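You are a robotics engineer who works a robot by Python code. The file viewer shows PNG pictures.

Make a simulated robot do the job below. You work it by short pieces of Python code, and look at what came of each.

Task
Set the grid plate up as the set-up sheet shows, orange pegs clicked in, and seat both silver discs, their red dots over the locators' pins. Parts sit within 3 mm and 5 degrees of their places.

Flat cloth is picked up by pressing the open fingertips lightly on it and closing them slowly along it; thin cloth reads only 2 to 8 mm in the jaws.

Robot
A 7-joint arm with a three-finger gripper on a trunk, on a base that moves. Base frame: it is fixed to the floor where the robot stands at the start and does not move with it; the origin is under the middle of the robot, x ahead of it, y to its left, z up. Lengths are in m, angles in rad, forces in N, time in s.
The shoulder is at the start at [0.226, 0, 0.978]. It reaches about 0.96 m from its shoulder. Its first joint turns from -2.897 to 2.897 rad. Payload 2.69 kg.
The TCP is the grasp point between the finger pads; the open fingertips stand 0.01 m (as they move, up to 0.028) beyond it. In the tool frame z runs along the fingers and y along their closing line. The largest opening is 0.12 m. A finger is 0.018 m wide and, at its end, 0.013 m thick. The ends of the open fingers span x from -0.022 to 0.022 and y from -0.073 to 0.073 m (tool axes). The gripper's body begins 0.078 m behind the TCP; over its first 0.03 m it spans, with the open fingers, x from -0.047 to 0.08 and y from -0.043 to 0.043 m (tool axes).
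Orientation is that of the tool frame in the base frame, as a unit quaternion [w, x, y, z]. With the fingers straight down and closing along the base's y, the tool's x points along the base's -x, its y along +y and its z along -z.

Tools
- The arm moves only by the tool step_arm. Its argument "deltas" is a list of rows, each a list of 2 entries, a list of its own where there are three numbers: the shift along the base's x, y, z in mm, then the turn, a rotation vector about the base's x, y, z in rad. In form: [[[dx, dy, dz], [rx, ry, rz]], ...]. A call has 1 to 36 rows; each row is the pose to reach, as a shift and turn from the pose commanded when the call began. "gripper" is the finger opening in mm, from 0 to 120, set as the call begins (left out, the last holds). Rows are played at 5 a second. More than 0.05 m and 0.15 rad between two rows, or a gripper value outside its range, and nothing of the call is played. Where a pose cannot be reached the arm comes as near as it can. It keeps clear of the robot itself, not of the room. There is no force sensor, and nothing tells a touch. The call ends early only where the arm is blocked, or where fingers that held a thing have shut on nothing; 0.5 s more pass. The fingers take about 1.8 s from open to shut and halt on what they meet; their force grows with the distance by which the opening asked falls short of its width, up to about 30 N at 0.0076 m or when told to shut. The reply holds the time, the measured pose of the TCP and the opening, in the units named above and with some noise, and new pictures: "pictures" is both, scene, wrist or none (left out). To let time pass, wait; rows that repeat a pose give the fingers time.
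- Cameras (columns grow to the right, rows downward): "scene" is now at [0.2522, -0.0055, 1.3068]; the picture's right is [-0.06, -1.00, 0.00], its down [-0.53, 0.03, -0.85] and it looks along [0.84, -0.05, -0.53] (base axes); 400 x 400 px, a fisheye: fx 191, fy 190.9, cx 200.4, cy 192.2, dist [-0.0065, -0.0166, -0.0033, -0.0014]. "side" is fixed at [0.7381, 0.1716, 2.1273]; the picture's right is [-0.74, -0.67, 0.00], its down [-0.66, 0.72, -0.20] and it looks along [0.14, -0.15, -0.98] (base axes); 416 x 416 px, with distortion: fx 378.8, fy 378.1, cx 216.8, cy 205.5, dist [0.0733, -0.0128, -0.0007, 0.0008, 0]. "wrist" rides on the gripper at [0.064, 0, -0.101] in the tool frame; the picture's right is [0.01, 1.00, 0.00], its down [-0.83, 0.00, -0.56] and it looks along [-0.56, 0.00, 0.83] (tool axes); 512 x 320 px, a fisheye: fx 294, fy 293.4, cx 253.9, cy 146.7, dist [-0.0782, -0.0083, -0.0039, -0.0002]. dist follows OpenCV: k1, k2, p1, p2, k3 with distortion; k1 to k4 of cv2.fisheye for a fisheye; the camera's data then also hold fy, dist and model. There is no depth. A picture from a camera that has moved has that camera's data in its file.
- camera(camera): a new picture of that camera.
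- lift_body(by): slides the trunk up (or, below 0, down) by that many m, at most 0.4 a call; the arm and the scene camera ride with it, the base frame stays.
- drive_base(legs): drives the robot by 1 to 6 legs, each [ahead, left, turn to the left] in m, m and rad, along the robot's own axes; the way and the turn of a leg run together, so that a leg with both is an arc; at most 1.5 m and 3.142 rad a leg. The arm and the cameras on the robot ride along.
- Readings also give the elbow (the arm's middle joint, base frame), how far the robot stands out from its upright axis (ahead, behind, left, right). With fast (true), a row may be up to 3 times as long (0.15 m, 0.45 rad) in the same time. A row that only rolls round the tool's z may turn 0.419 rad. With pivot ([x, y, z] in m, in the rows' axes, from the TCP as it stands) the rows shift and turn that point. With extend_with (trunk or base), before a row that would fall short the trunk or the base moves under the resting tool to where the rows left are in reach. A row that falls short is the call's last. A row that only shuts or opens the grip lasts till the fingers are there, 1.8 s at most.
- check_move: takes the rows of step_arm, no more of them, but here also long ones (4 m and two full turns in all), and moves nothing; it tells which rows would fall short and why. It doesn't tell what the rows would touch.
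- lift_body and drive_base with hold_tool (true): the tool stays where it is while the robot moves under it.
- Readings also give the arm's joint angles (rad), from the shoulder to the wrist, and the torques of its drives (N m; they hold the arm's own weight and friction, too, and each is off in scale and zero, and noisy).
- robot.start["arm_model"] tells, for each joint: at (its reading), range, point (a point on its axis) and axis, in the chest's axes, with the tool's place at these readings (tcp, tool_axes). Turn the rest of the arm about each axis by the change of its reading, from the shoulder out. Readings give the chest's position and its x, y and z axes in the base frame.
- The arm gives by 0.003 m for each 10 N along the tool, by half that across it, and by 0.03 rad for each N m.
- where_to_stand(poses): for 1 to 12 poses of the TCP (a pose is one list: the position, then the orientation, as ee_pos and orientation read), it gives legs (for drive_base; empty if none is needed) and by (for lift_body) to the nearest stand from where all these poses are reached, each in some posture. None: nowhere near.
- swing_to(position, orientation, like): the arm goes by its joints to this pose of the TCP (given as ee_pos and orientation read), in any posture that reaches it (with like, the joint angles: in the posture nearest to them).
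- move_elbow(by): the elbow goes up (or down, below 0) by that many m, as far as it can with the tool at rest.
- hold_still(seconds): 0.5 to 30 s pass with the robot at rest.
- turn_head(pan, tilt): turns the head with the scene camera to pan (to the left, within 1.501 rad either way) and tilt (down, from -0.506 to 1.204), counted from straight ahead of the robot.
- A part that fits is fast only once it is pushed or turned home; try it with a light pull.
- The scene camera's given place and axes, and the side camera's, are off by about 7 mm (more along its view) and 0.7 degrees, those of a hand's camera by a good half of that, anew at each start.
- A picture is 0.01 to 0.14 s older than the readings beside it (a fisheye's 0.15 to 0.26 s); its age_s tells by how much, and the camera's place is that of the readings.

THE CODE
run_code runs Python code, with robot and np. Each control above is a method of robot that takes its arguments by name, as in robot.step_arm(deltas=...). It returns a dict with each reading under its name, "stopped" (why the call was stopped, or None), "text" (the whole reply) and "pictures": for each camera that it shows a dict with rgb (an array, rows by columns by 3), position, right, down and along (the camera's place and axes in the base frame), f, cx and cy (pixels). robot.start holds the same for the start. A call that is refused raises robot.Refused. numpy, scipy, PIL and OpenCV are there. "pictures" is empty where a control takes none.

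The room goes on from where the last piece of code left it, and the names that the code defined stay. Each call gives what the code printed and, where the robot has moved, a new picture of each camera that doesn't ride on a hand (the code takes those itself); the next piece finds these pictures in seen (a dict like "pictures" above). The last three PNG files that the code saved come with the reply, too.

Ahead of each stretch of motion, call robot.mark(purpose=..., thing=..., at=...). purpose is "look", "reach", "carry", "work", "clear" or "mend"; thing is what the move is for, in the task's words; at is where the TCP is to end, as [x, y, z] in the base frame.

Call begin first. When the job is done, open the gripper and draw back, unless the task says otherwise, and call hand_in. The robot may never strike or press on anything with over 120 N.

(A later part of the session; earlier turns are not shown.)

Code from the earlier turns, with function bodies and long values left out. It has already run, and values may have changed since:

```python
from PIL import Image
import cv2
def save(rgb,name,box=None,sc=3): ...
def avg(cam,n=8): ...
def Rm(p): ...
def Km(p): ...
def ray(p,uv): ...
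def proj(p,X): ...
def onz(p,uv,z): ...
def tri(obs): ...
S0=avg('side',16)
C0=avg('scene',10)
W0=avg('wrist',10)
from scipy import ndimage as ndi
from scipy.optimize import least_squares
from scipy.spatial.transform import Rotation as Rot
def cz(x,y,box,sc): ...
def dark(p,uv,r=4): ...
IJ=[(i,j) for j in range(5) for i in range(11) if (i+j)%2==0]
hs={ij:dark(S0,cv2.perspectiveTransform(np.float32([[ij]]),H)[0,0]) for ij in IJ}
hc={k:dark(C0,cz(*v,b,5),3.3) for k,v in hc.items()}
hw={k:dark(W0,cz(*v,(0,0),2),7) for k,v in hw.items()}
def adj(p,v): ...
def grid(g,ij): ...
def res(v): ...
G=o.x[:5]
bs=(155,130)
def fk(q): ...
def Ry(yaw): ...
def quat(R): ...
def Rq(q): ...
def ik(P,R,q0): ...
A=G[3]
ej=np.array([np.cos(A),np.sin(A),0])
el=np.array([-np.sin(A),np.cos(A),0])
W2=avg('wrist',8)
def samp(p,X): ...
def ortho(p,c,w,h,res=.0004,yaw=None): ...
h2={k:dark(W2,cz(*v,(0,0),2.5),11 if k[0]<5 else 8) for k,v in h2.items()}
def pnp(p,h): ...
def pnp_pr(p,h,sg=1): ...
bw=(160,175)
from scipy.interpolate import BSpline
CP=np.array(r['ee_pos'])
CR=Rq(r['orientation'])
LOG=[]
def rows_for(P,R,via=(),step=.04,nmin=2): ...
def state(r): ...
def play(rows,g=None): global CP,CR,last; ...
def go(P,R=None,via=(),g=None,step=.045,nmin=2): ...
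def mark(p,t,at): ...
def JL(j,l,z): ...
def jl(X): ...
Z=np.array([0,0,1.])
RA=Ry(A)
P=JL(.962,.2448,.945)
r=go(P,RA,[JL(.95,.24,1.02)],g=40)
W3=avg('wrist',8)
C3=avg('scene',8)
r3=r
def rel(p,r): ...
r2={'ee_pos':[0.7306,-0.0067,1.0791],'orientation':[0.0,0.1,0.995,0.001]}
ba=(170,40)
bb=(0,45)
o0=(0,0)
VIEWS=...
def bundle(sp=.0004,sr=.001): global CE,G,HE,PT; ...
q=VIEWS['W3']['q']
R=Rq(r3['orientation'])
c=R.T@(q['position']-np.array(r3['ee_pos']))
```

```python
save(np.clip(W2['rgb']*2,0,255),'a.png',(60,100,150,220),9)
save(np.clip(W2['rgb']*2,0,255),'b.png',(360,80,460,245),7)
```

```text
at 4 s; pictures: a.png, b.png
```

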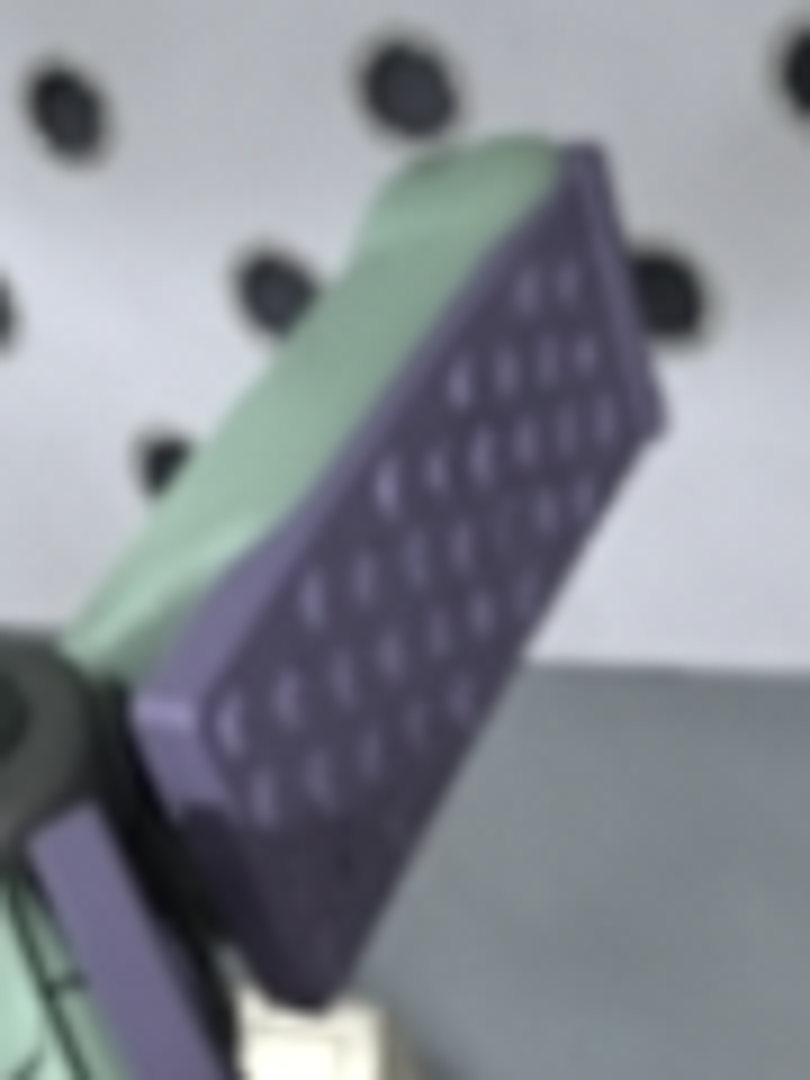

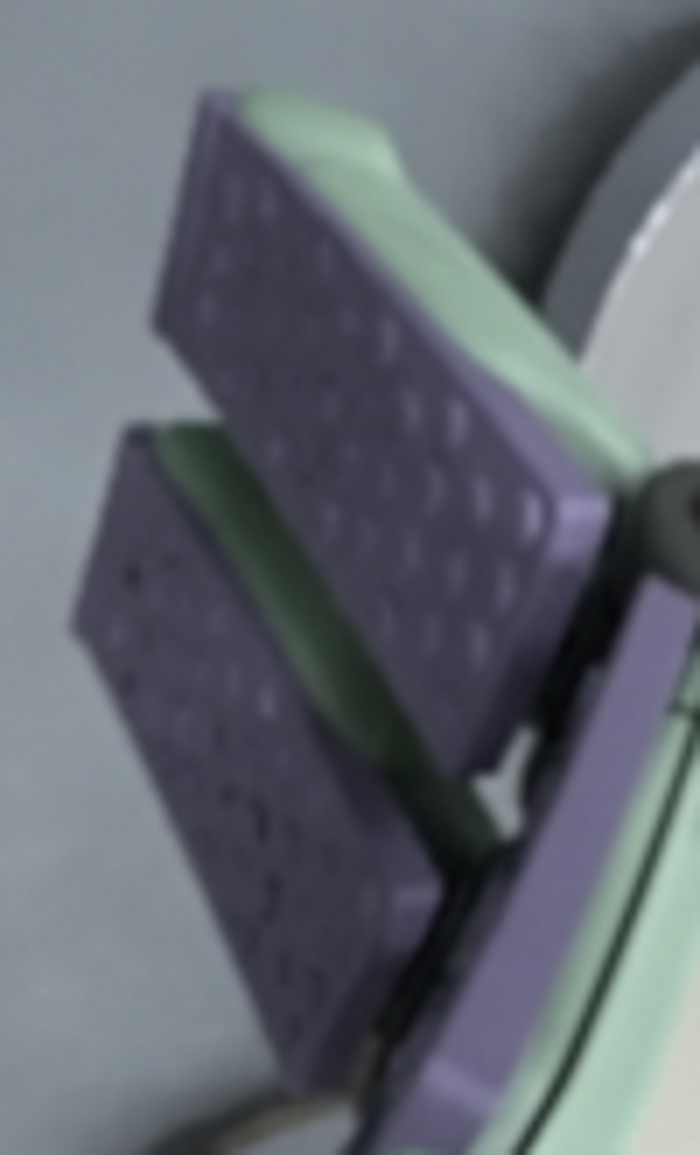

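```python
RC0=Rot.from_rotvec([-0.4641,-0.4615,1.5158]).as_matrix()   # given camera axes in the tool frame
b1=(60,100);b3=(360,80)
FO=[([.009,-.06,.010],cz(603,140,b1,9)),([-.009,-.06,.010],cz(672,432,b1,9)),([.022,.06,.010],cz(202,87,b3,7)),([.004,.06,.010],cz(148,328,b3,7)),([-.004,.06,.010],cz(124,422,b3,7)),([-.022,.06,.010],cz(66,632,b3,7))]
F4=[([.009,-.02],cz(358,455,ba,8)),([-.009,-.02],cz(373,712,ba,8)),([.022,.02],cz(1022,260,ba,8)),([-.004,.02],cz(998,645,ba,8)),([-.022,.02],cz(976,870,ba,8))]
def toolcam(c,rv):
    q=dict(W3); q['position']=np.array(c); q['right'],q['down'],q['along']=(RC0@Rot.from_rotvec(rv).as_matrix()).T; return q
def fitfingers(sr=.002):
    def f(x):
        q=toolcam(x[:3],x[3:6])
        return np.r_[(proj(q,[a for a,b in FO])-[b for a,b in FO]).ravel()/.5,(proj(q,[[a[0],a[1]*x[7],x[6]] for a,b in F4])-[b for a,b in F4]).ravel()/.5,(x[3:6]-HE[3:])/sr]
    o=least_squares(f,np.r_[.064,0,-.101,HE[3:],.026,1],x_scale=.01); print(np.round(o.x,4),np.round(o.fun,1)); return o.x
x=fitfingers(); fitfingers(.02)
c0=x[:3]
def tool(p):
    R=Rm(p)@RC0.T; return adj(p,HE)['position']-R@c0,R
for p,rr in((W0,robot.start),(W2,r2),(W3,r3)): print(np.round(tool(p)[0]-rr['ee_pos'],4),jl(tool(p)[0]),np.round(Rot.from_matrix(tool(p)[1]@RA.T).as_rotvec(),4))
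```

```text
[ 6.780e-02 -5.000e-04 -1.022e-01 -4.300e-03 -2.500e-03 -2.800e-03
  2.830e-02  9.995e-01] [ 0.2  0.5 -0.3 -0.8 -0.2  0.4  0.2 -0.1 -0.   1.1  0.5 -1.2 -0.2 -0.2
  0.1 -1.4  0.6  0.5 -0.6 -0.4 -0.3  1.4  0.1 -0.1  0.8]
[ 6.7200e-02 -6.0000e-04 -1.0260e-01  1.1000e-03 -2.0000e-03 -1.7000e-03
  2.8600e-02  1.0014e+00] [ 0.3  0.8 -0.3 -0.4 -0.4  0.   0.1 -0.3  0.   1.   0.7 -1.1 -0.2 -0.1
  0.1 -1.3  0.5  0.4 -0.5 -0.4 -0.1  1.4  0.3  0.   0.1]
[ 0.0026 -0.0009 -0.0004] [0.454  0.2141 1.0799] [-0.0007  0.0006  0.2074]
[0.0016 0.0002 0.001 ] [0.718  0.1436 1.0801] [0.0021 0.001  0.0052]
[ 0.0021  0.0001 -0.0005] [0.965  0.2474 0.9437] [-0.0032  0.0006 -0.0025]
at 4 s; pictures: none, as the robot has not moved
```

```python
def cmd(Pt,p): return CP+np.array(Pt)-tool(p)[0]
def circ(c,rad,n=72,R=None):
    a=np.linspace(0,2*np.pi,n,endpoint=False); d=rad*np.c_[np.cos(a),np.sin(a),0*a]
    return np.array(c)+(d if R is None else d@R.T)
def overlay(q,curves,name,box=(0,0,512,320),sc=2.5,gain=1.5):
    im=Image.fromarray(np.clip(q['rgb']*gain,0,255).astype(np.uint8)).crop(box); im=np.array(im.resize((int(im.width*sc),int(im.height*sc)),Image.BICUBIC))
    cols=[(0,255,255),(0,255,0),(255,0,255),(255,255,0),(0,0,255),(255,255,255)]
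    for k,c in enumerate(curves):
        for u in (proj(q,c)-box[:2]+.5)*sc-.5: cv2.circle(im,(int(round(u[0])),int(round(u[1]))),1,cols[k%6],-1)
    Image.fromarray(im).save(name)
T=JL(.9577,.2444,.9075); P=cmd(T,W3)
mark('reach','orange peg',P)
r=go(P,via=[P+.02*Z],nmin=3)
W4=avg('wrist',8); r4=r; print(jl(tool(W4)[0]),np.round(tool(W4)[0]-r['ee_pos'],4),np.round(Rot.from_matrix(tool(W4)[1]@RA.T).as_rotvec(),4))
t,R=tool(W4)
overlay(adj(W4,HE),[circ(PT['o1'],.012),circ(t+R@[0,0,.016],.012),circ([*PT['o1'][:2],.876],.012)],'a.png',(100,30,400,260),4.5)
```

```text
t 5.4 stop None P [0.9848 0.0428 0.9114] err mm [0.8 1.6 2.6] rot err mrad [-4.   0.4 -2.1] open 0.0396 
  q [0.382, 1.799, -1.375, 1.532, -1.347, 1.773, -1.939] tau [0.44, 17.41, 10.14, -1.75, 0.0, 0.03, -0.01] chest [0.3564, -0.0483, 0.9786] elbow [0.7653, -0.2315, 1.0642]
[0.9576 0.2439 0.9108] [ 0.0025 -0.0001 -0.0006] [-0.0036  0.0017 -0.0005]
at 5 s; pictures: scene, side, a.png
```

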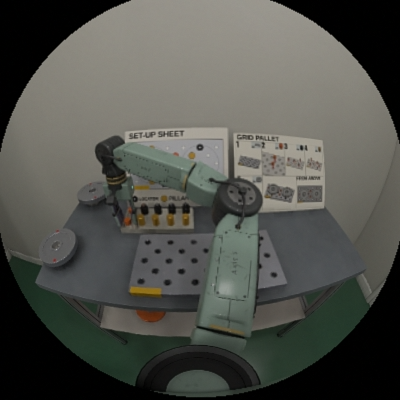

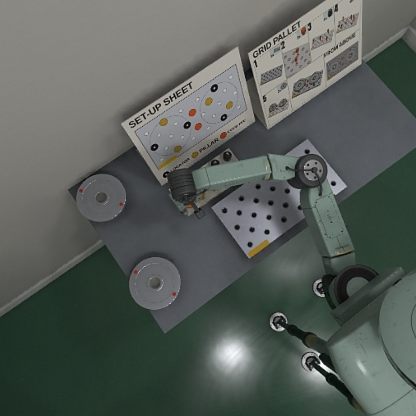

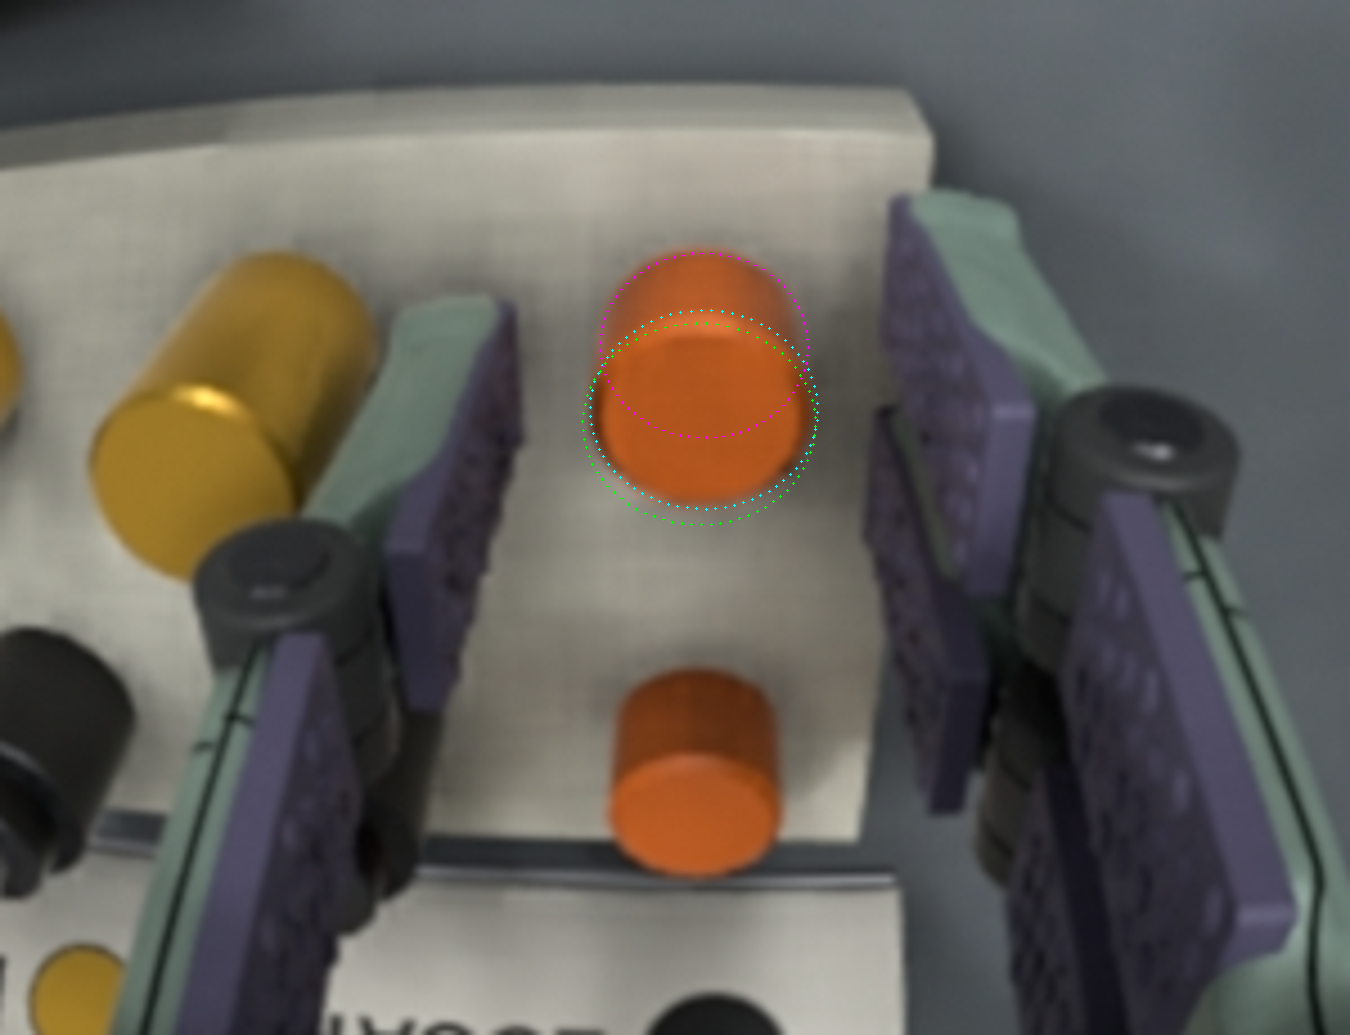

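```python
b4=(100,30)
VIEWS['W4']=dict(p=W4,cam='W',h={},pt={'o1':cz(703,411,b4,4.5),'o2':cz(695,814,b4,4.5),'FL':cz(935,132,b4,4.5),'BL':cz(860,841,b4,4.5),'SB':cz(898,888,b4,4.5),'p1':cz(192,482,b4,4.5)})
r=play([[[0,0,-2],[0,0,0]]])
print(jl(tool(robot.camera(camera='wrist')['pictures']['wrist'])[0]))
def grip(g): return play([[[0,0,0],[0,0,0]]],g)
r=grip(13)
W5=avg('wrist',8); r5=r; print(jl(tool(W5)[0]),np.round(tool(W5)[0]-r['ee_pos'],4),np.round(Rot.from_matrix(tool(W5)[1]@RA.T).as_rotvec(),4))
overlay(adj(W5,HE),[circ(PT['o1'],.012),circ([*PT['o1'][:2],.876],.012)],'a.png',(100,30,400,260),4.5)
```

```text
t 5.9 stop None P [0.984  0.0421 0.9086] err mm [-0.   0.9  1.8] rot err mrad [-4.   0.4 -2.1] open 0.0396 
  q [0.386, 1.798, -1.377, 1.538, -1.349, 1.77, -1.939] tau [0.99, 17.31, 9.69, -1.71, 0.01, 0.19, -0.04] chest [0.3564, -0.0484, 0.9786] elbow [0.7642, -0.2338, 1.0645]
[0.9581 0.2425 0.9084]
t 6.9 stop None P [0.984  0.042  0.9085] err mm [-0.   0.8  1.7] rot err mrad [-4.   0.4 -2.1] open 0.023 
  q [0.386, 1.798, -1.377, 1.538, -1.349, 1.77, -1.939] tau [0.51, 18.01, 9.91, -2.07, -0.05, 0.08, -0.03] chest [0.3564, -0.0483, 0.9785] elbow [0.7642, -0.2338, 1.0645]
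[0.9581 0.2424 0.9083] [ 0.0034 -0.0009 -0.0002] [-0.0046  0.001  -0.0017]
at 7 s; pictures: scene, side, a.png
```

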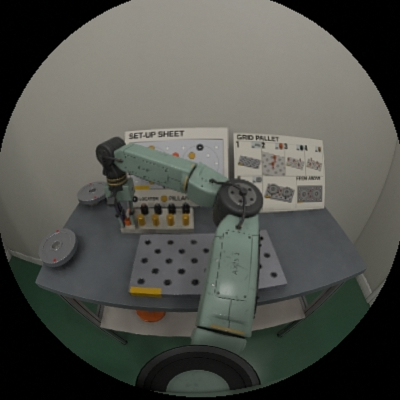

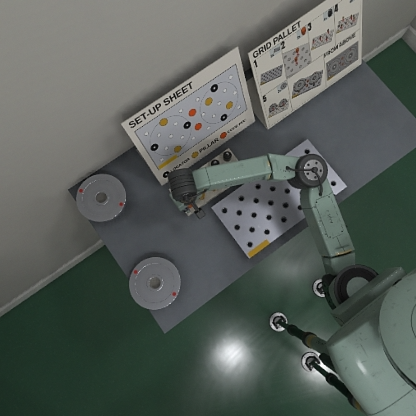

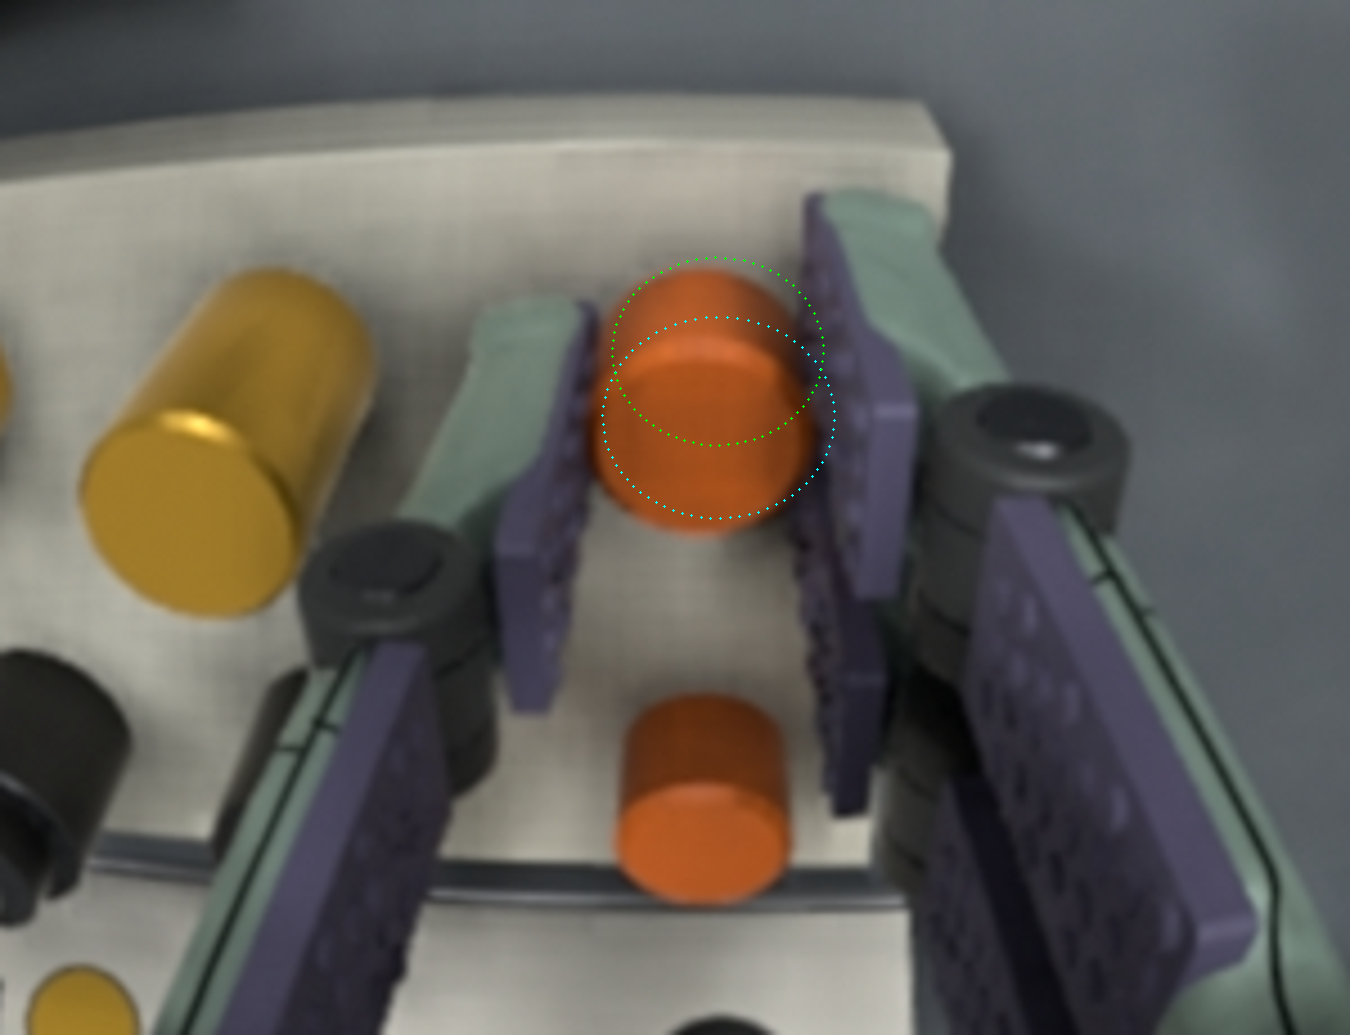

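```python
OFF=np.array([.0030,.0012,.0005])   # mean of (camera-based TCP - commanded)
def carry(Pt,ztop=.99,**k):
    P=np.array(Pt)-OFF; a=CP.copy(); b=P.copy()
    return go(P,via=[a+(ztop-a[2])*.55*Z,[a[0],a[1],ztop],np.r_[(a+(b-a)*.25)[:2],ztop],[b[0],b[1],ztop]],**k)
h=grid(G,(5,3))[0]
mark('carry','orange peg',[h[0],h[1],.906])
r=carry([h[0],h[1],.94])
W6=avg('wrist',8); r6=r; print(jl(tool(W6)[0]),jl(h),np.round(Rot.from_matrix(tool(W6)[1]@RA.T).as_rotvec(),4))
overlay(adj(W6,HE),[np.vstack([circ(x,.0105,36) for x in grid(G,IJ)])],'a.png')
C6=avg('scene',8); save(C6['rgb'],'b.png',(110,150,310,320),6)
```

```text
t 9.8 stop None P [ 0.8132 -0.1885  0.9409] err mm [-1.1  0.6  1.4] rot err mrad [-2.   0.2 -2.1] open 0.023 
  q [1.232, 1.868, -1.175, 2.072, -1.117, 1.756, -2.194] tau [0.28, 12.73, 9.12, -4.28, 0.12, 0.18, -0.08] chest [0.3563, -0.0484, 0.9785] elbow [0.5312, -0.4037, 1.0982]
[ 0.8384 -0.0182  0.9416] [ 0.8385 -0.0165  0.8735] [-0.0025 -0.0006 -0.001 ]
at 10 s; pictures: scene, side, a.png, b.png
```

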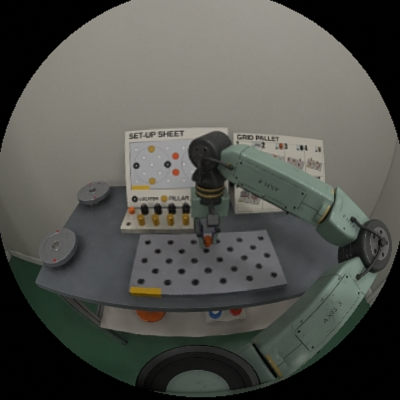

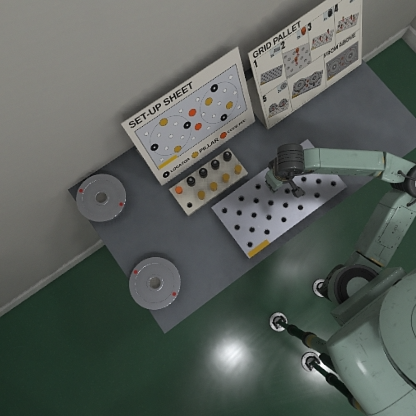

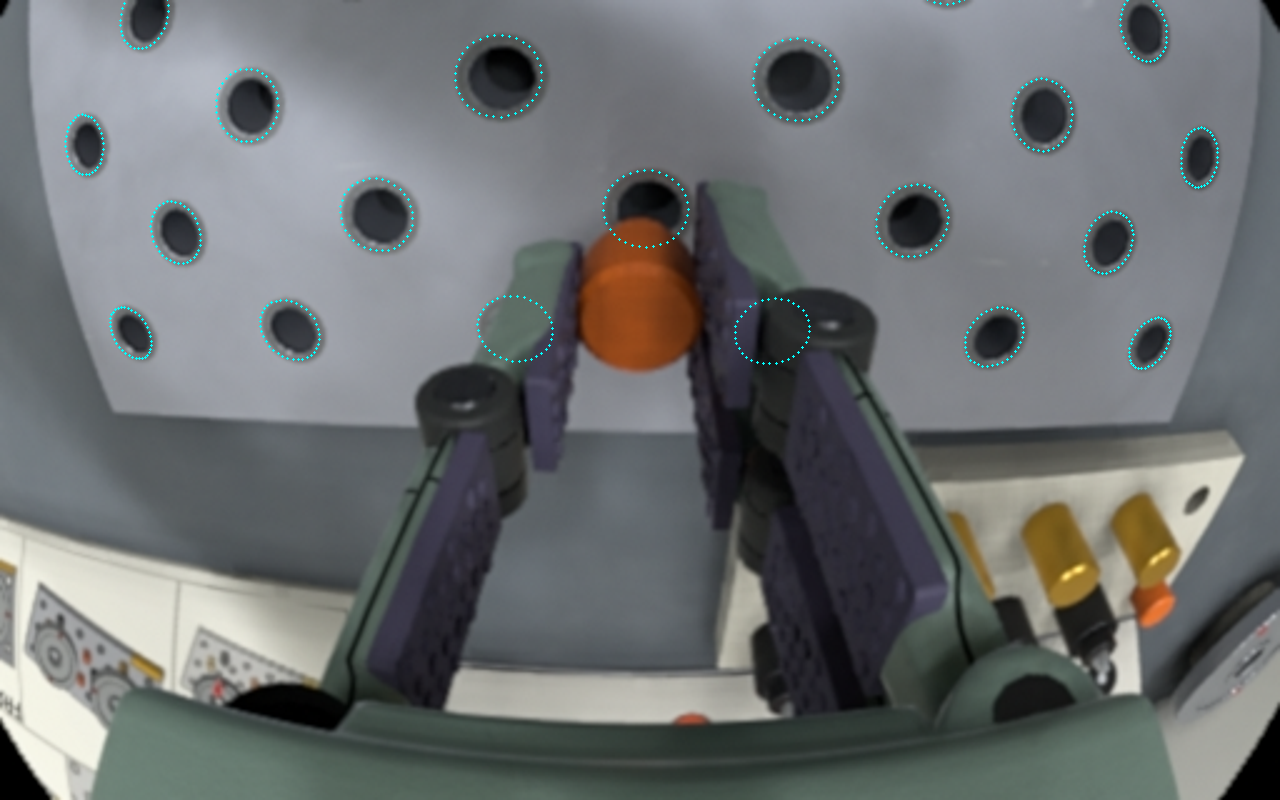

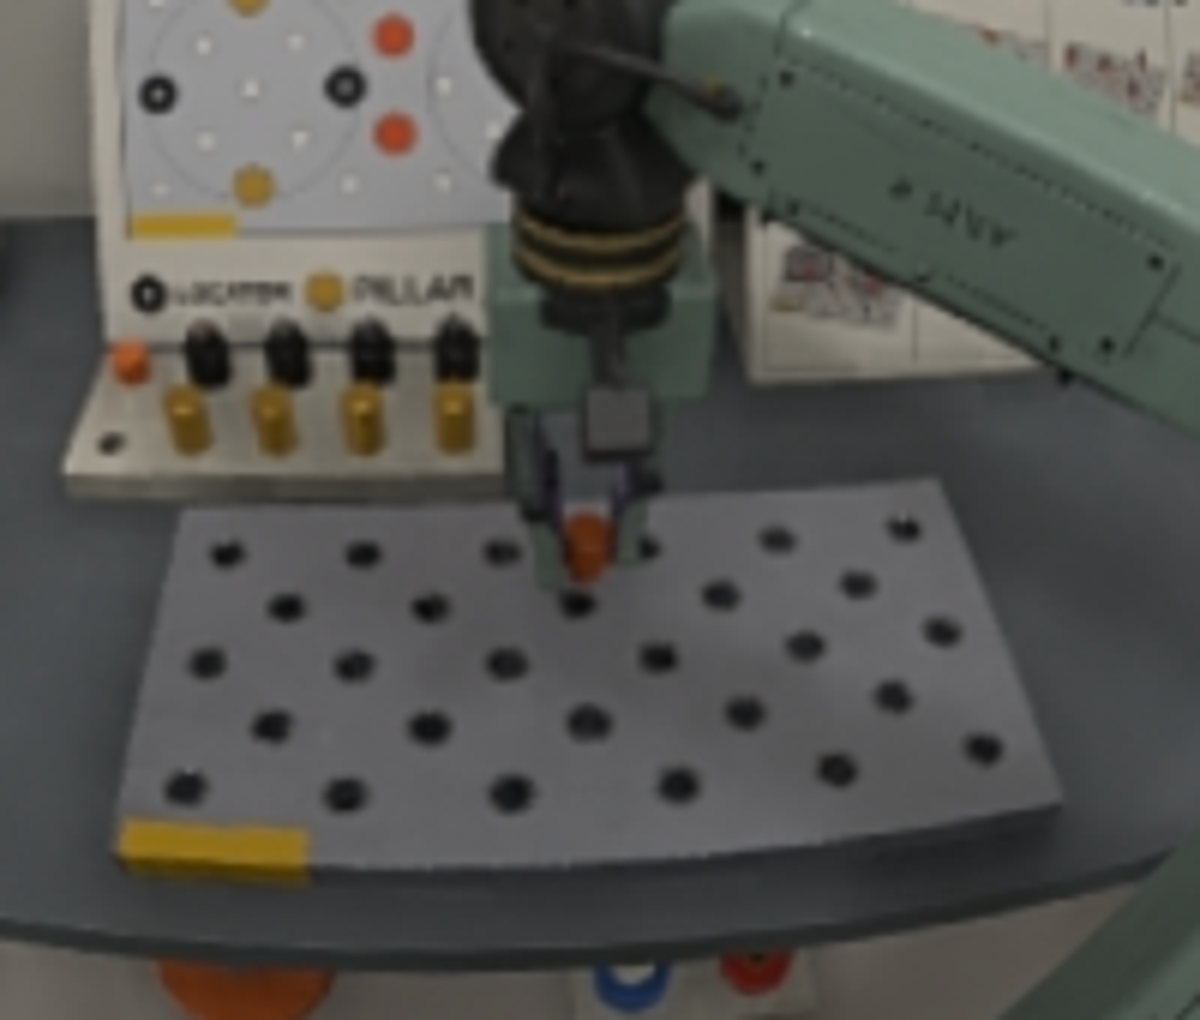

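```python
def ring(q,c,r0,dr,sign=1,n=60,fn=lambda s:s.mean(-1),ang=None):
    a=np.linspace(0,2*np.pi,n,endpoint=False) if ang is None else np.array(ang); n=len(a)
    rr=np.arange(r0-dr,r0+dr,.0001); D=np.c_[np.cos(a),np.sin(a),0*a]
    X=np.array(c)+rr[None,:,None]*D[:,None,:]; uv=proj(q,X.reshape(-1,3))
    g=ndi.map_coordinates(fn(q['rgb'].astype(float)),[uv[:,1],uv[:,0]],order=3,mode='nearest').reshape(n,-1)
    d=sign*ndi.gaussian_filter1d(g,3,axis=1,order=1,mode='nearest'); k=d.argmax(1); E=X[np.arange(n),k]; u=proj(q,E); hh,ww=q['rgb'].shape[:2]
    ok=(k>1)&(k<len(rr)-2)&(u[:,0]>2)&(u[:,0]<ww-3)&(u[:,1]>2)&(u[:,1]<hh-3)
    return E[ok],d.max(1)[ok]
def fitc(E,c,r0):
    o=least_squares(lambda x:np.hypot(E[:,0]-x[0],E[:,1]-x[1])-x[2],[c[0],c[1],r0],loss='cauchy',f_scale=.0002,x_scale=.001)
    return np.array([o.x[0],o.x[1],c[2]]),o.x[2],np.sum(abs(o.fun)<.0004)
q=adj(W6,HE)
for ij in IJ:
    c=grid(G,ij)[0]; u=proj(q,c)[0]
    if not(5<u[0]<507 and 5<u[1]<270): continue
    E,s=ring(q,c,.008,.003); ci,ri,ni=fitc(E,c,.008)
    E,s=ring(q,(ci+c)/2,.0107,.0014); co,ro,no=fitc(E,c,.0105)
    d=c-q['position']; print(ij,np.round(1e3*(ci-c),1)[:2],round(ri*1e3,1),ni,'|',np.round(1e3*(co-c),1)[:2],round(ro*1e3,1),no,np.round(d[:2]/-d[2],2))
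```

```text
(1, 1) [0.4 0.5] 7.9 53 | [0.3 0.6] 11.2 44 [0.16 0.83]
(9, 1) [1.2 1.6] 7.9 38 | [1.1 1.2] 11.1 32 [-0.18 -0.8 ]
(0, 2) [0.2 0.7] 7.7 55 | [0.4 0.8] 11.2 60 [0.4  0.99]
(2, 2) [0.3 0.6] 7.9 60 | [0.4 0.6] 11.2 60 [0.32 0.58]
(4, 2) [0.4 0.6] 7.9 60 | [0.5 0.7] 11.1 60 [0.23 0.17]
(6, 2) [0.8 0.8] 8.0 60 | [0.7 0.8] 11.2 60 [ 0.15 -0.23]
(8, 2) [0.8 1.3] 7.9 60 | [0.8 1.1] 11.1 58 [ 0.06 -0.64]
(10, 2) [1.  1.9] 7.7 58 | [1.  1.5] 11.1 51 [-0.02 -1.05]
(1, 3) [0.2 0.6] 7.8 60 | [0.4 0.7] 11.2 60 [0.56 0.74]
(3, 3) [0.3 0.7] 7.9 59 | [0.4 0.6] 11.2 60 [0.48 0.33]
(5, 3) [0.5 0.7] 7.9 45 | [0.4 0.7] 11.1 43 [ 0.39 -0.07]
(7, 3) [0.5 1.1] 8.0 60 | [0.6 1. ] 11.1 60 [ 0.31 -0.48]
(9, 3) [0.7 1.8] 7.8 60 | [0.7 1.3] 11.2 60 [ 0.22 -0.88]
(0, 4) [0.2 0.6] 7.8 53 | [0.4 0.8] 11.1 58 [0.81 0.9 ]
(2, 4) [0.3 0.7] 7.9 59 | [0.4 0.6] 11.2 60 [0.72 0.5 ]
(4, 4) [-0.2  1.4] 6.7 22 | [0.5 1.5] 10.7 29 [0.64 0.09]
(6, 4) [-1.7 -1.9] 7.8 18 | [-0.5 -0.5] 10.2 28 [ 0.55 -0.32]
(8, 4) [0.3 1.5] 7.9 57 | [0.5 1.2] 11.1 60 [ 0.47 -0.72]
(10, 4) [0.6 2. ] 7.7 51 | [0.6 1.5] 11.0 49 [ 0.38 -1.13]
at 10 s; pictures: none, as the robot has not moved
```

```python
def holes(p,skip=()):
    q=adj(p,HE); h={}
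    for it in range(2):
        h={}
        for ij in IJ:
            if ij in skip: continue
            c=grid(G,ij)[0]; u=proj(q,c)[0]
            if not(5<u[0]<507 and 5<u[1]<275): continue
            try:
                E,s=ring(q,c,.008,.004 if it==0 else .0018); ci,ri,ni=fitc(E,c,.008)
                E,s=ring(q,ci,.011,.0013); co,ro,no=fitc(E,ci,.011)
            except Exception: continue
            if ni>=42 and abs(ri-.0079)<.0005 and no>=36 and abs(ro-.01115)<.0004: h[ij]=proj(q,co)[0]
        if len(h)>=2: q=locate(p,h)[0]
    return h
def locate(p,h,pts={}):
    X=np.array([grid(G,k)[0] for k in h]+[PT[k] for k in pts]); U=np.array(list(h.values())+list(pts.values()))
    o=least_squares(lambda v:np.r_[(proj(adj(p,HE+v),X)-U).ravel()/.25,v[:3]/.0008,v[3:]/.0012],np.zeros(6),x_scale=.01)
    return adj(p,HE+o.x),o.x,np.sqrt(np.mean((o.fun[:-6]*.25)**2))
h6=holes(W6); print(len(h6),locate(W6,h6)[1:])
VIEWS['W6']=dict(p=W6,cam='W',h=h6,pt={'FL':cz(1244,457,o0,2.5),'p2':cz(1075,583,o0,2.5)})
VIEWS['W6']['pt']={'FL':cz(1244,457,o0,2.5)}
VIEWS['W5']=dict(p=W5,cam='W',h={},pt={'o2':cz(703,842,b4,4.5),'FL':cz(953,151,b4,4.5),'p1':cz(188,515,b4,4.5),'o1':cz(704,437,b4,4.5)})
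bundle(.0007,.0012)
for n in PT: print(n,jl(PT[n]))
red=lambda s:(s[...,0]-s[...,2])
for p,q in((W5,VIEWS['W5']['q']),(W6,VIEWS['W6']['q'])):
    R=Rm(q)@Rot.from_rotvec(-HE[3:]).as_matrix()@RC0.T; t=q['position']-R@c0
    print('tcp',jl(t),np.round(Rot.from_matrix(R@RA.T).as_rotvec(),4))
    for dz in(.0155,.017,.0185):
        c=t+R@[0,0,dz]; E,s=ring(q,c,.0118,.003,-1,fn=red,ang=A+np.linspace(-1.7,1.7,50)); cc,rr,n=fitc(E,c,.012); print(dz,jl(cc),np.round(R.T@(cc-t),4),round(rr,5),n)
print(jl(grid(G,(5,3))[0]))
```

```text
16 (array([-4.66101422e-04, -1.62377190e-04, -6.54164694e-04,  1.17710186e-04,
       -2.39970261e-03, -5.03367448e-05]), np.float64(0.12444810436738589))
cost 41.9 G [ 0.7826 -0.181   0.8736 -0.2056  0.0354] sd [0.0025 0.002  0.0028 0.002 ]
HE [-0.   0.7 -0.5 -4.9 -3.3 -5.7] sd [2.  2.  3.2 1.8 1.5 1.8]
{'S': [-0.0, 0.0, 0.0, -0.0, -0.1, 0.1], 'C0': [0.1, 1.3, -0.9, -5.8, 1.5, -2.6], 'W0': [0.2, -2.9, -1.8, 1.3, 1.2, 1.8], 'W2': [-0.2, -0.4, -0.3, -0.6, -0.3, 0.2], 'W3': [-0.1, 0.5, 0.9, 0.1, 0.3, -0.5], 'W4': [0.2, 1.0, -0.3, -0.5, 0.4, -0.2], 'W6': [-0.8, -0.0, -0.9, 0.2, -1.0, -0.2], 'W5': [0.9, -0.9, 0.6, 0.3, 0.3, 0.0]}
BL [1.0443 0.27   0.8748]
FL [0.9318 0.2696 0.8751]
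FR [0.9314 0.0171 0.876 ]
SB [1.0741 0.2812 0.8594]
o1 [0.958  0.2439 0.8921]
o2 [1.0196 0.244  0.8919]
p1 [0.9569 0.1935 0.9091]
p2 [0.9569 0.1432 0.9093]
p3 [0.9568 0.0932 0.9098]
p4 [0.9595 0.0424 0.9078]
sl [1.0876 0.2479 0.8894]
so [1.087  0.0083 0.8894]
sp [1.0878 0.1278 0.8889]
tcp [0.9576 0.2432 0.907 ] [-0.0044  0.0013 -0.0015]
0.0155 [0.9589 0.2432 0.8915] [-0.0013  0.0001  0.0155] 0.01146 50
0.017 [0.9597 0.2432 0.89  ] [-0.0021  0.      0.017 ] 0.01169 50
0.0185 [0.9602 0.2432 0.8885] [-0.0026  0.      0.0185] 0.01189 50
tcp [ 0.8378 -0.0191  0.9421] [-0.0034 -0.0002 -0.0014]
0.0155 [ 0.8393 -0.0192  0.9266] [-0.0015 -0.      0.0155] 0.01128 45
0.017 [ 0.84   -0.0191  0.9251] [-0.0022  0.0001  0.017 ] 0.01155 47
0.0185 [ 0.8403 -0.0191  0.9236] [-0.0025  0.0001  0.0185] 0.01192 47
[ 0.8385 -0.0169  0.8736]
at 10 s; pictures: none, as the robot has not moved
```

```python
def tq(q):
    R=Rm(q)@Rot.from_rotvec(-HE[3:]).as_matrix()@RC0.T; return q['position']-R@c0,R
USED=set()
def look(n=4):
    p=avg('wrist',n); h=holes(p,USED); q,v,e=locate(p,h) if len(h)>=2 else (adj(p,HE),np.zeros(6),0); t,R=tq(q)
    print('look: holes',len(h),'rms',round(e,2),'tcp',jl(t),'tcp-cmd',np.round(1e3*jl(t-CP),1),'rot',np.round(1e3*Rot.from_matrix(R@RA.T).as_rotvec(),1)); q['raw']=p; q['h']=h
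    return q,t,R
def jac(r):
    q=np.array(r['joint angles']); Rc=np.array(r['chest axes']).T
    return Rc@np.array([(fk(q+1e-4*np.eye(7)[k])[0]-fk(q)[0])/1e-4 for k in range(7)]).T
def force(r,r0): 
    return np.round(np.linalg.lstsq(jac(r).T,-(np.array(r['joint torques'])-r0['joint torques']),rcond=None)[0],1)
P=CP+JL(-.0003,.0022,-.0365)
mark('carry','orange peg',P)
r=go(P,via=[P+.03*Z,P+.02*Z],nmin=5)
q,t,R=look(); print(force(r,r6))
overlay(q,[circ(grid(G,(5,3))[0],.012),circ(t+R@[-.001,0,.0155],.0115)],'a.png',(100,30,400,260),4.5)
```

```text
t 11.1 stop None P [ 0.8152 -0.1856  0.9076] err mm [0.7 1.3 4.6] rot err mrad [-4.2 -1.6  1.9] open 0.023 
  q [1.227, 1.826, -1.237, 2.121, -1.18, 1.71, -2.173] tau [-0.11, 10.57, 5.18, -2.2, 0.31, 0.07, -0.08] chest [0.356, -0.0483, 0.9787] elbow [0.5351, -0.4044, 1.078]
look: holes 16 rms 0.07 tcp [ 0.8389 -0.0168  0.9082] tcp-cmd [ 3.4 -0.7  5.2] rot [-4.6 -0.4 -2.1]
[ 0.5 -1.3 12.3]
at 11 s; pictures: scene, side, a.png
```

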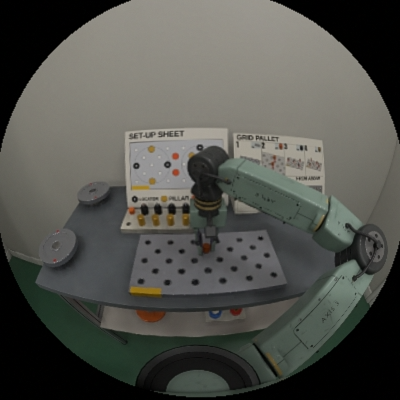

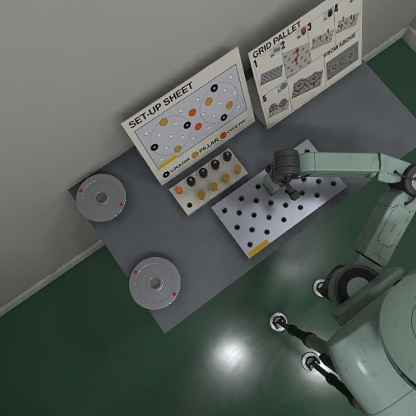

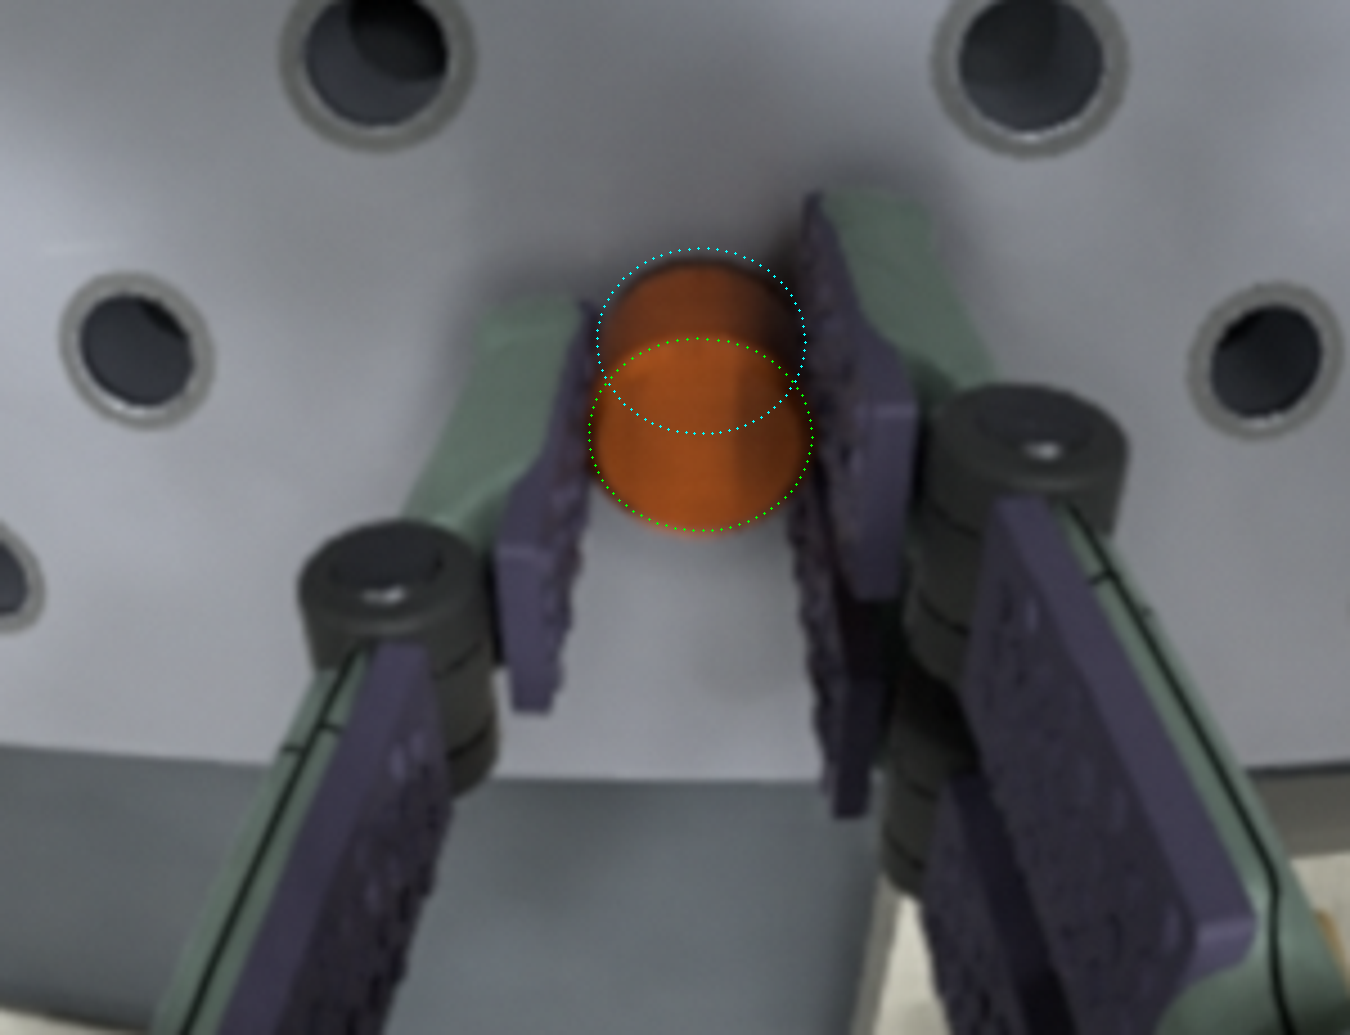

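```python
mark('work','orange peg',CP-.006*Z)
r=go(CP-.006*Z,nmin=2)
q,t,R=look(); print(force(r,r6))
overlay(q,[circ(grid(G,(5,3))[0],.012),circ(t+R@[-.001,0,.0155],.0115)],'a.png',(100,30,400,260),4.5)
```

```text
t 11.6 stop None P [ 0.8151 -0.1857  0.9075] err mm [ 0.6  1.2 10.5] rot err mrad [-0.4 -4.  -2.1] open 0.023 
  q [1.229, 1.822, -1.239, 2.121, -1.183, 1.71, -2.175] tau [-0.34, 9.02, 0.2, 0.23, 0.15, 0.09, 0.03] chest [0.3549, -0.0486, 0.9787] elbow [0.5356, -0.4071, 1.0776]
look: holes 16 rms 0.06 tcp [ 0.8389 -0.0169  0.9047] tcp-cmd [ 3.4 -0.7  7.7] rot [-2.  -1.8 -2.2]
[ 1.4 -1.6 26.3]
at 12 s; pictures: scene, side, a.png
```

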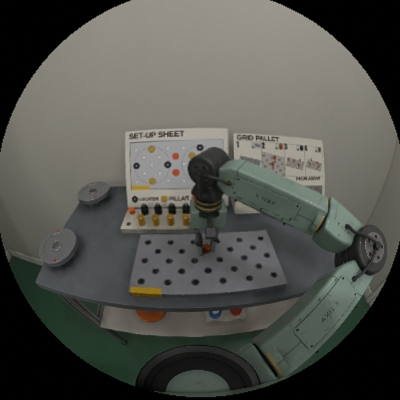

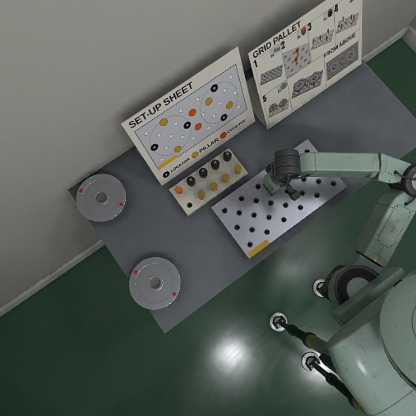

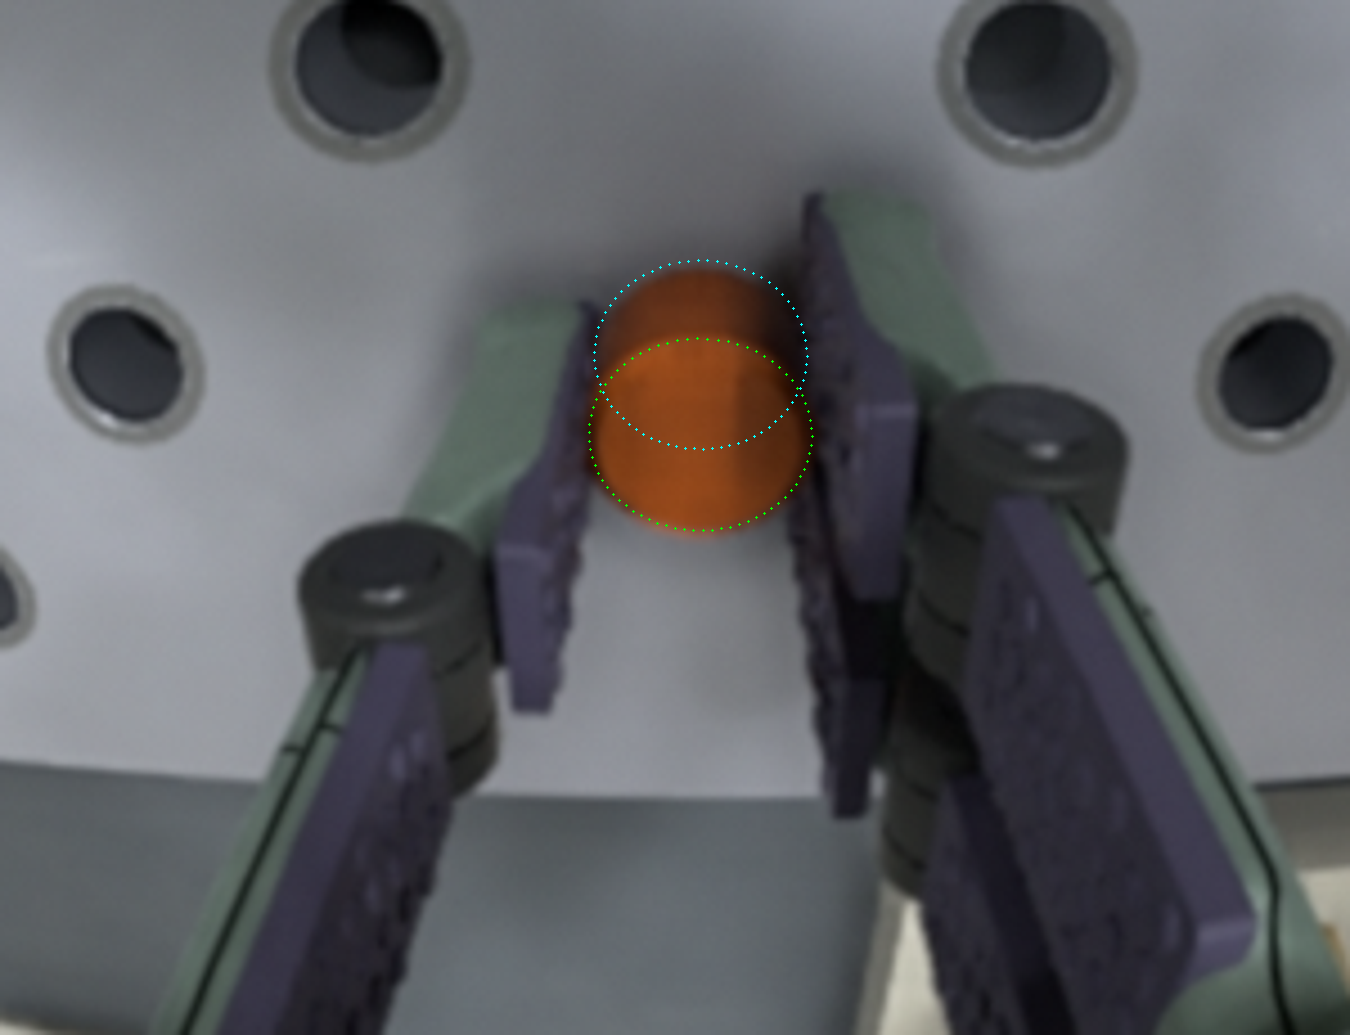

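```python
print([robot.camera(camera='wrist')['pictures']['wrist']['age_s'] for _ in range(5)])
qpress=q
mark('work','orange peg',CP+.012*Z)
r=play([[[0,0,7],[0,0,0]],[[0,0,11.7],[0,0,0]],[[0,0,12],[0,0,0]]])
q,t,R=look(); print(force(r,r6))
overlay(q,[circ(grid(G,(5,3))[0],.012),circ(t+R@[-.001,0,.0155],.0115)],'a.png',(100,30,400,260),4.5)
```

```text
[0.213, 0.213, 0.213, 0.213, 0.213]
t 12.3 stop None P [ 0.8153 -0.1857  0.9076] err mm [ 0.8  1.2 -1.4] rot err mrad [-4.   0.4  1.9] open 0.023 
  q [1.227, 1.826, -1.234, 2.119, -1.176, 1.714, -2.173] tau [0.38, 12.85, 9.52, -3.5, 0.04, -0.06, 0.04] chest [0.3564, -0.0487, 0.9774] elbow [0.5356, -0.406, 1.0802]
look: holes 16 rms 0.07 tcp [ 0.839  -0.0169  0.9046] tcp-cmd [ 3.5 -0.7 -4.4] rot [-1.7  1.7 -1.7]
[ 1.2 -0.8 -0.8]
at 12 s; pictures: scene, side, a.png
```

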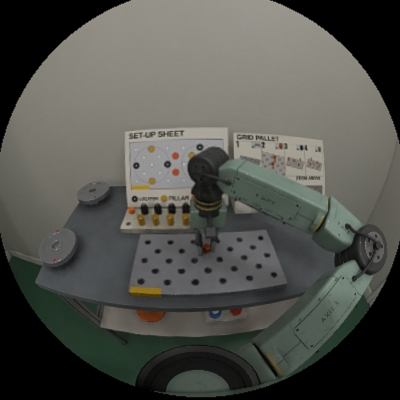

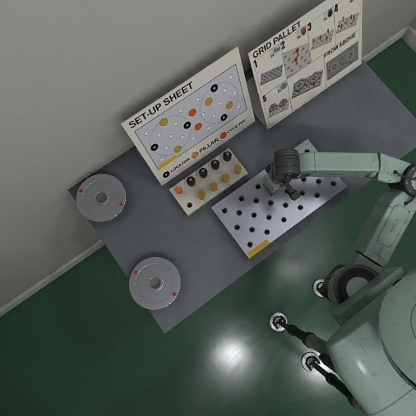

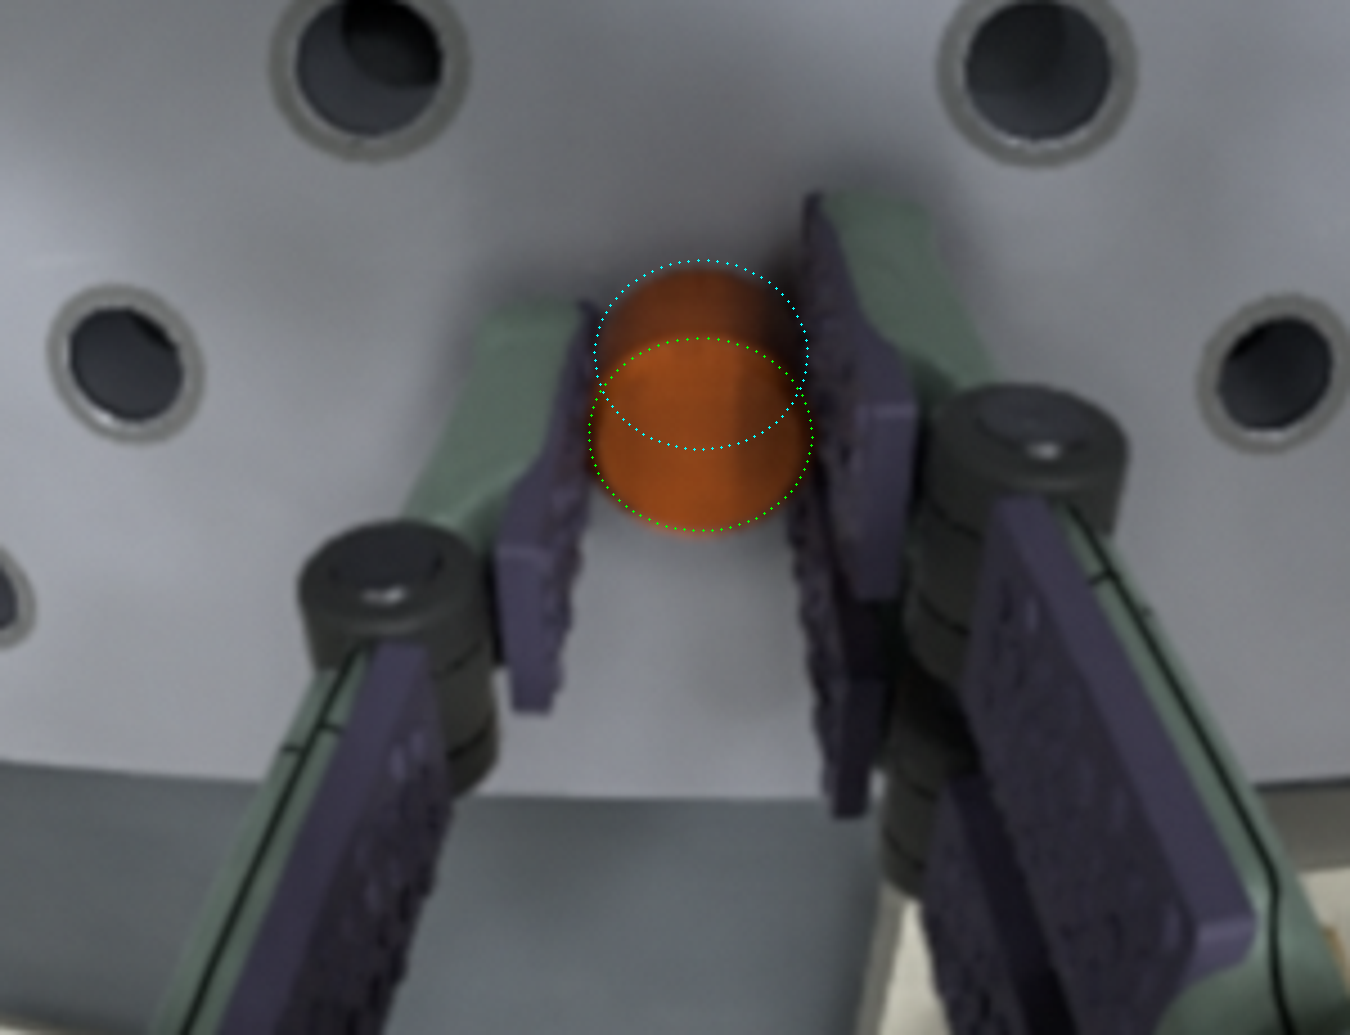

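```python
mark('work','orange peg',CP+.0025*Z)
r=play([[[0,0,2.3],[0,0,0]],[[0,0,2.5],[0,0,0]]])
q,t,R=look(); print(force(r,r6))
overlay(q,[circ(grid(G,(5,3))[0],.012),circ(t+R@[-.001,0,.0155],.0115)],'a.png',(100,30,400,260),3)
```

```text
t 13.1 stop None P [ 0.8146 -0.1863  0.9104] err mm [ 0.1  0.6 -1.1] rot err mrad [-4.   0.4  1.9] open 0.023 
  q [1.227, 1.827, -1.232, 2.117, -1.175, 1.716, -2.173] tau [0.19, 14.37, 11.79, -5.18, -0.1, 0.06, -0.05] chest [0.3565, -0.0487, 0.9778] elbow [0.5356, -0.406, 1.0802]
look: holes 16 rms 0.06 tcp [ 0.839  -0.0168  0.9049] tcp-cmd [ 3.5 -0.7 -6.6] rot [-3.7  1.8 -1.7]
[-0.2 -0.1 -8.2]
at 13 s; pictures: scene, side, a.png
```

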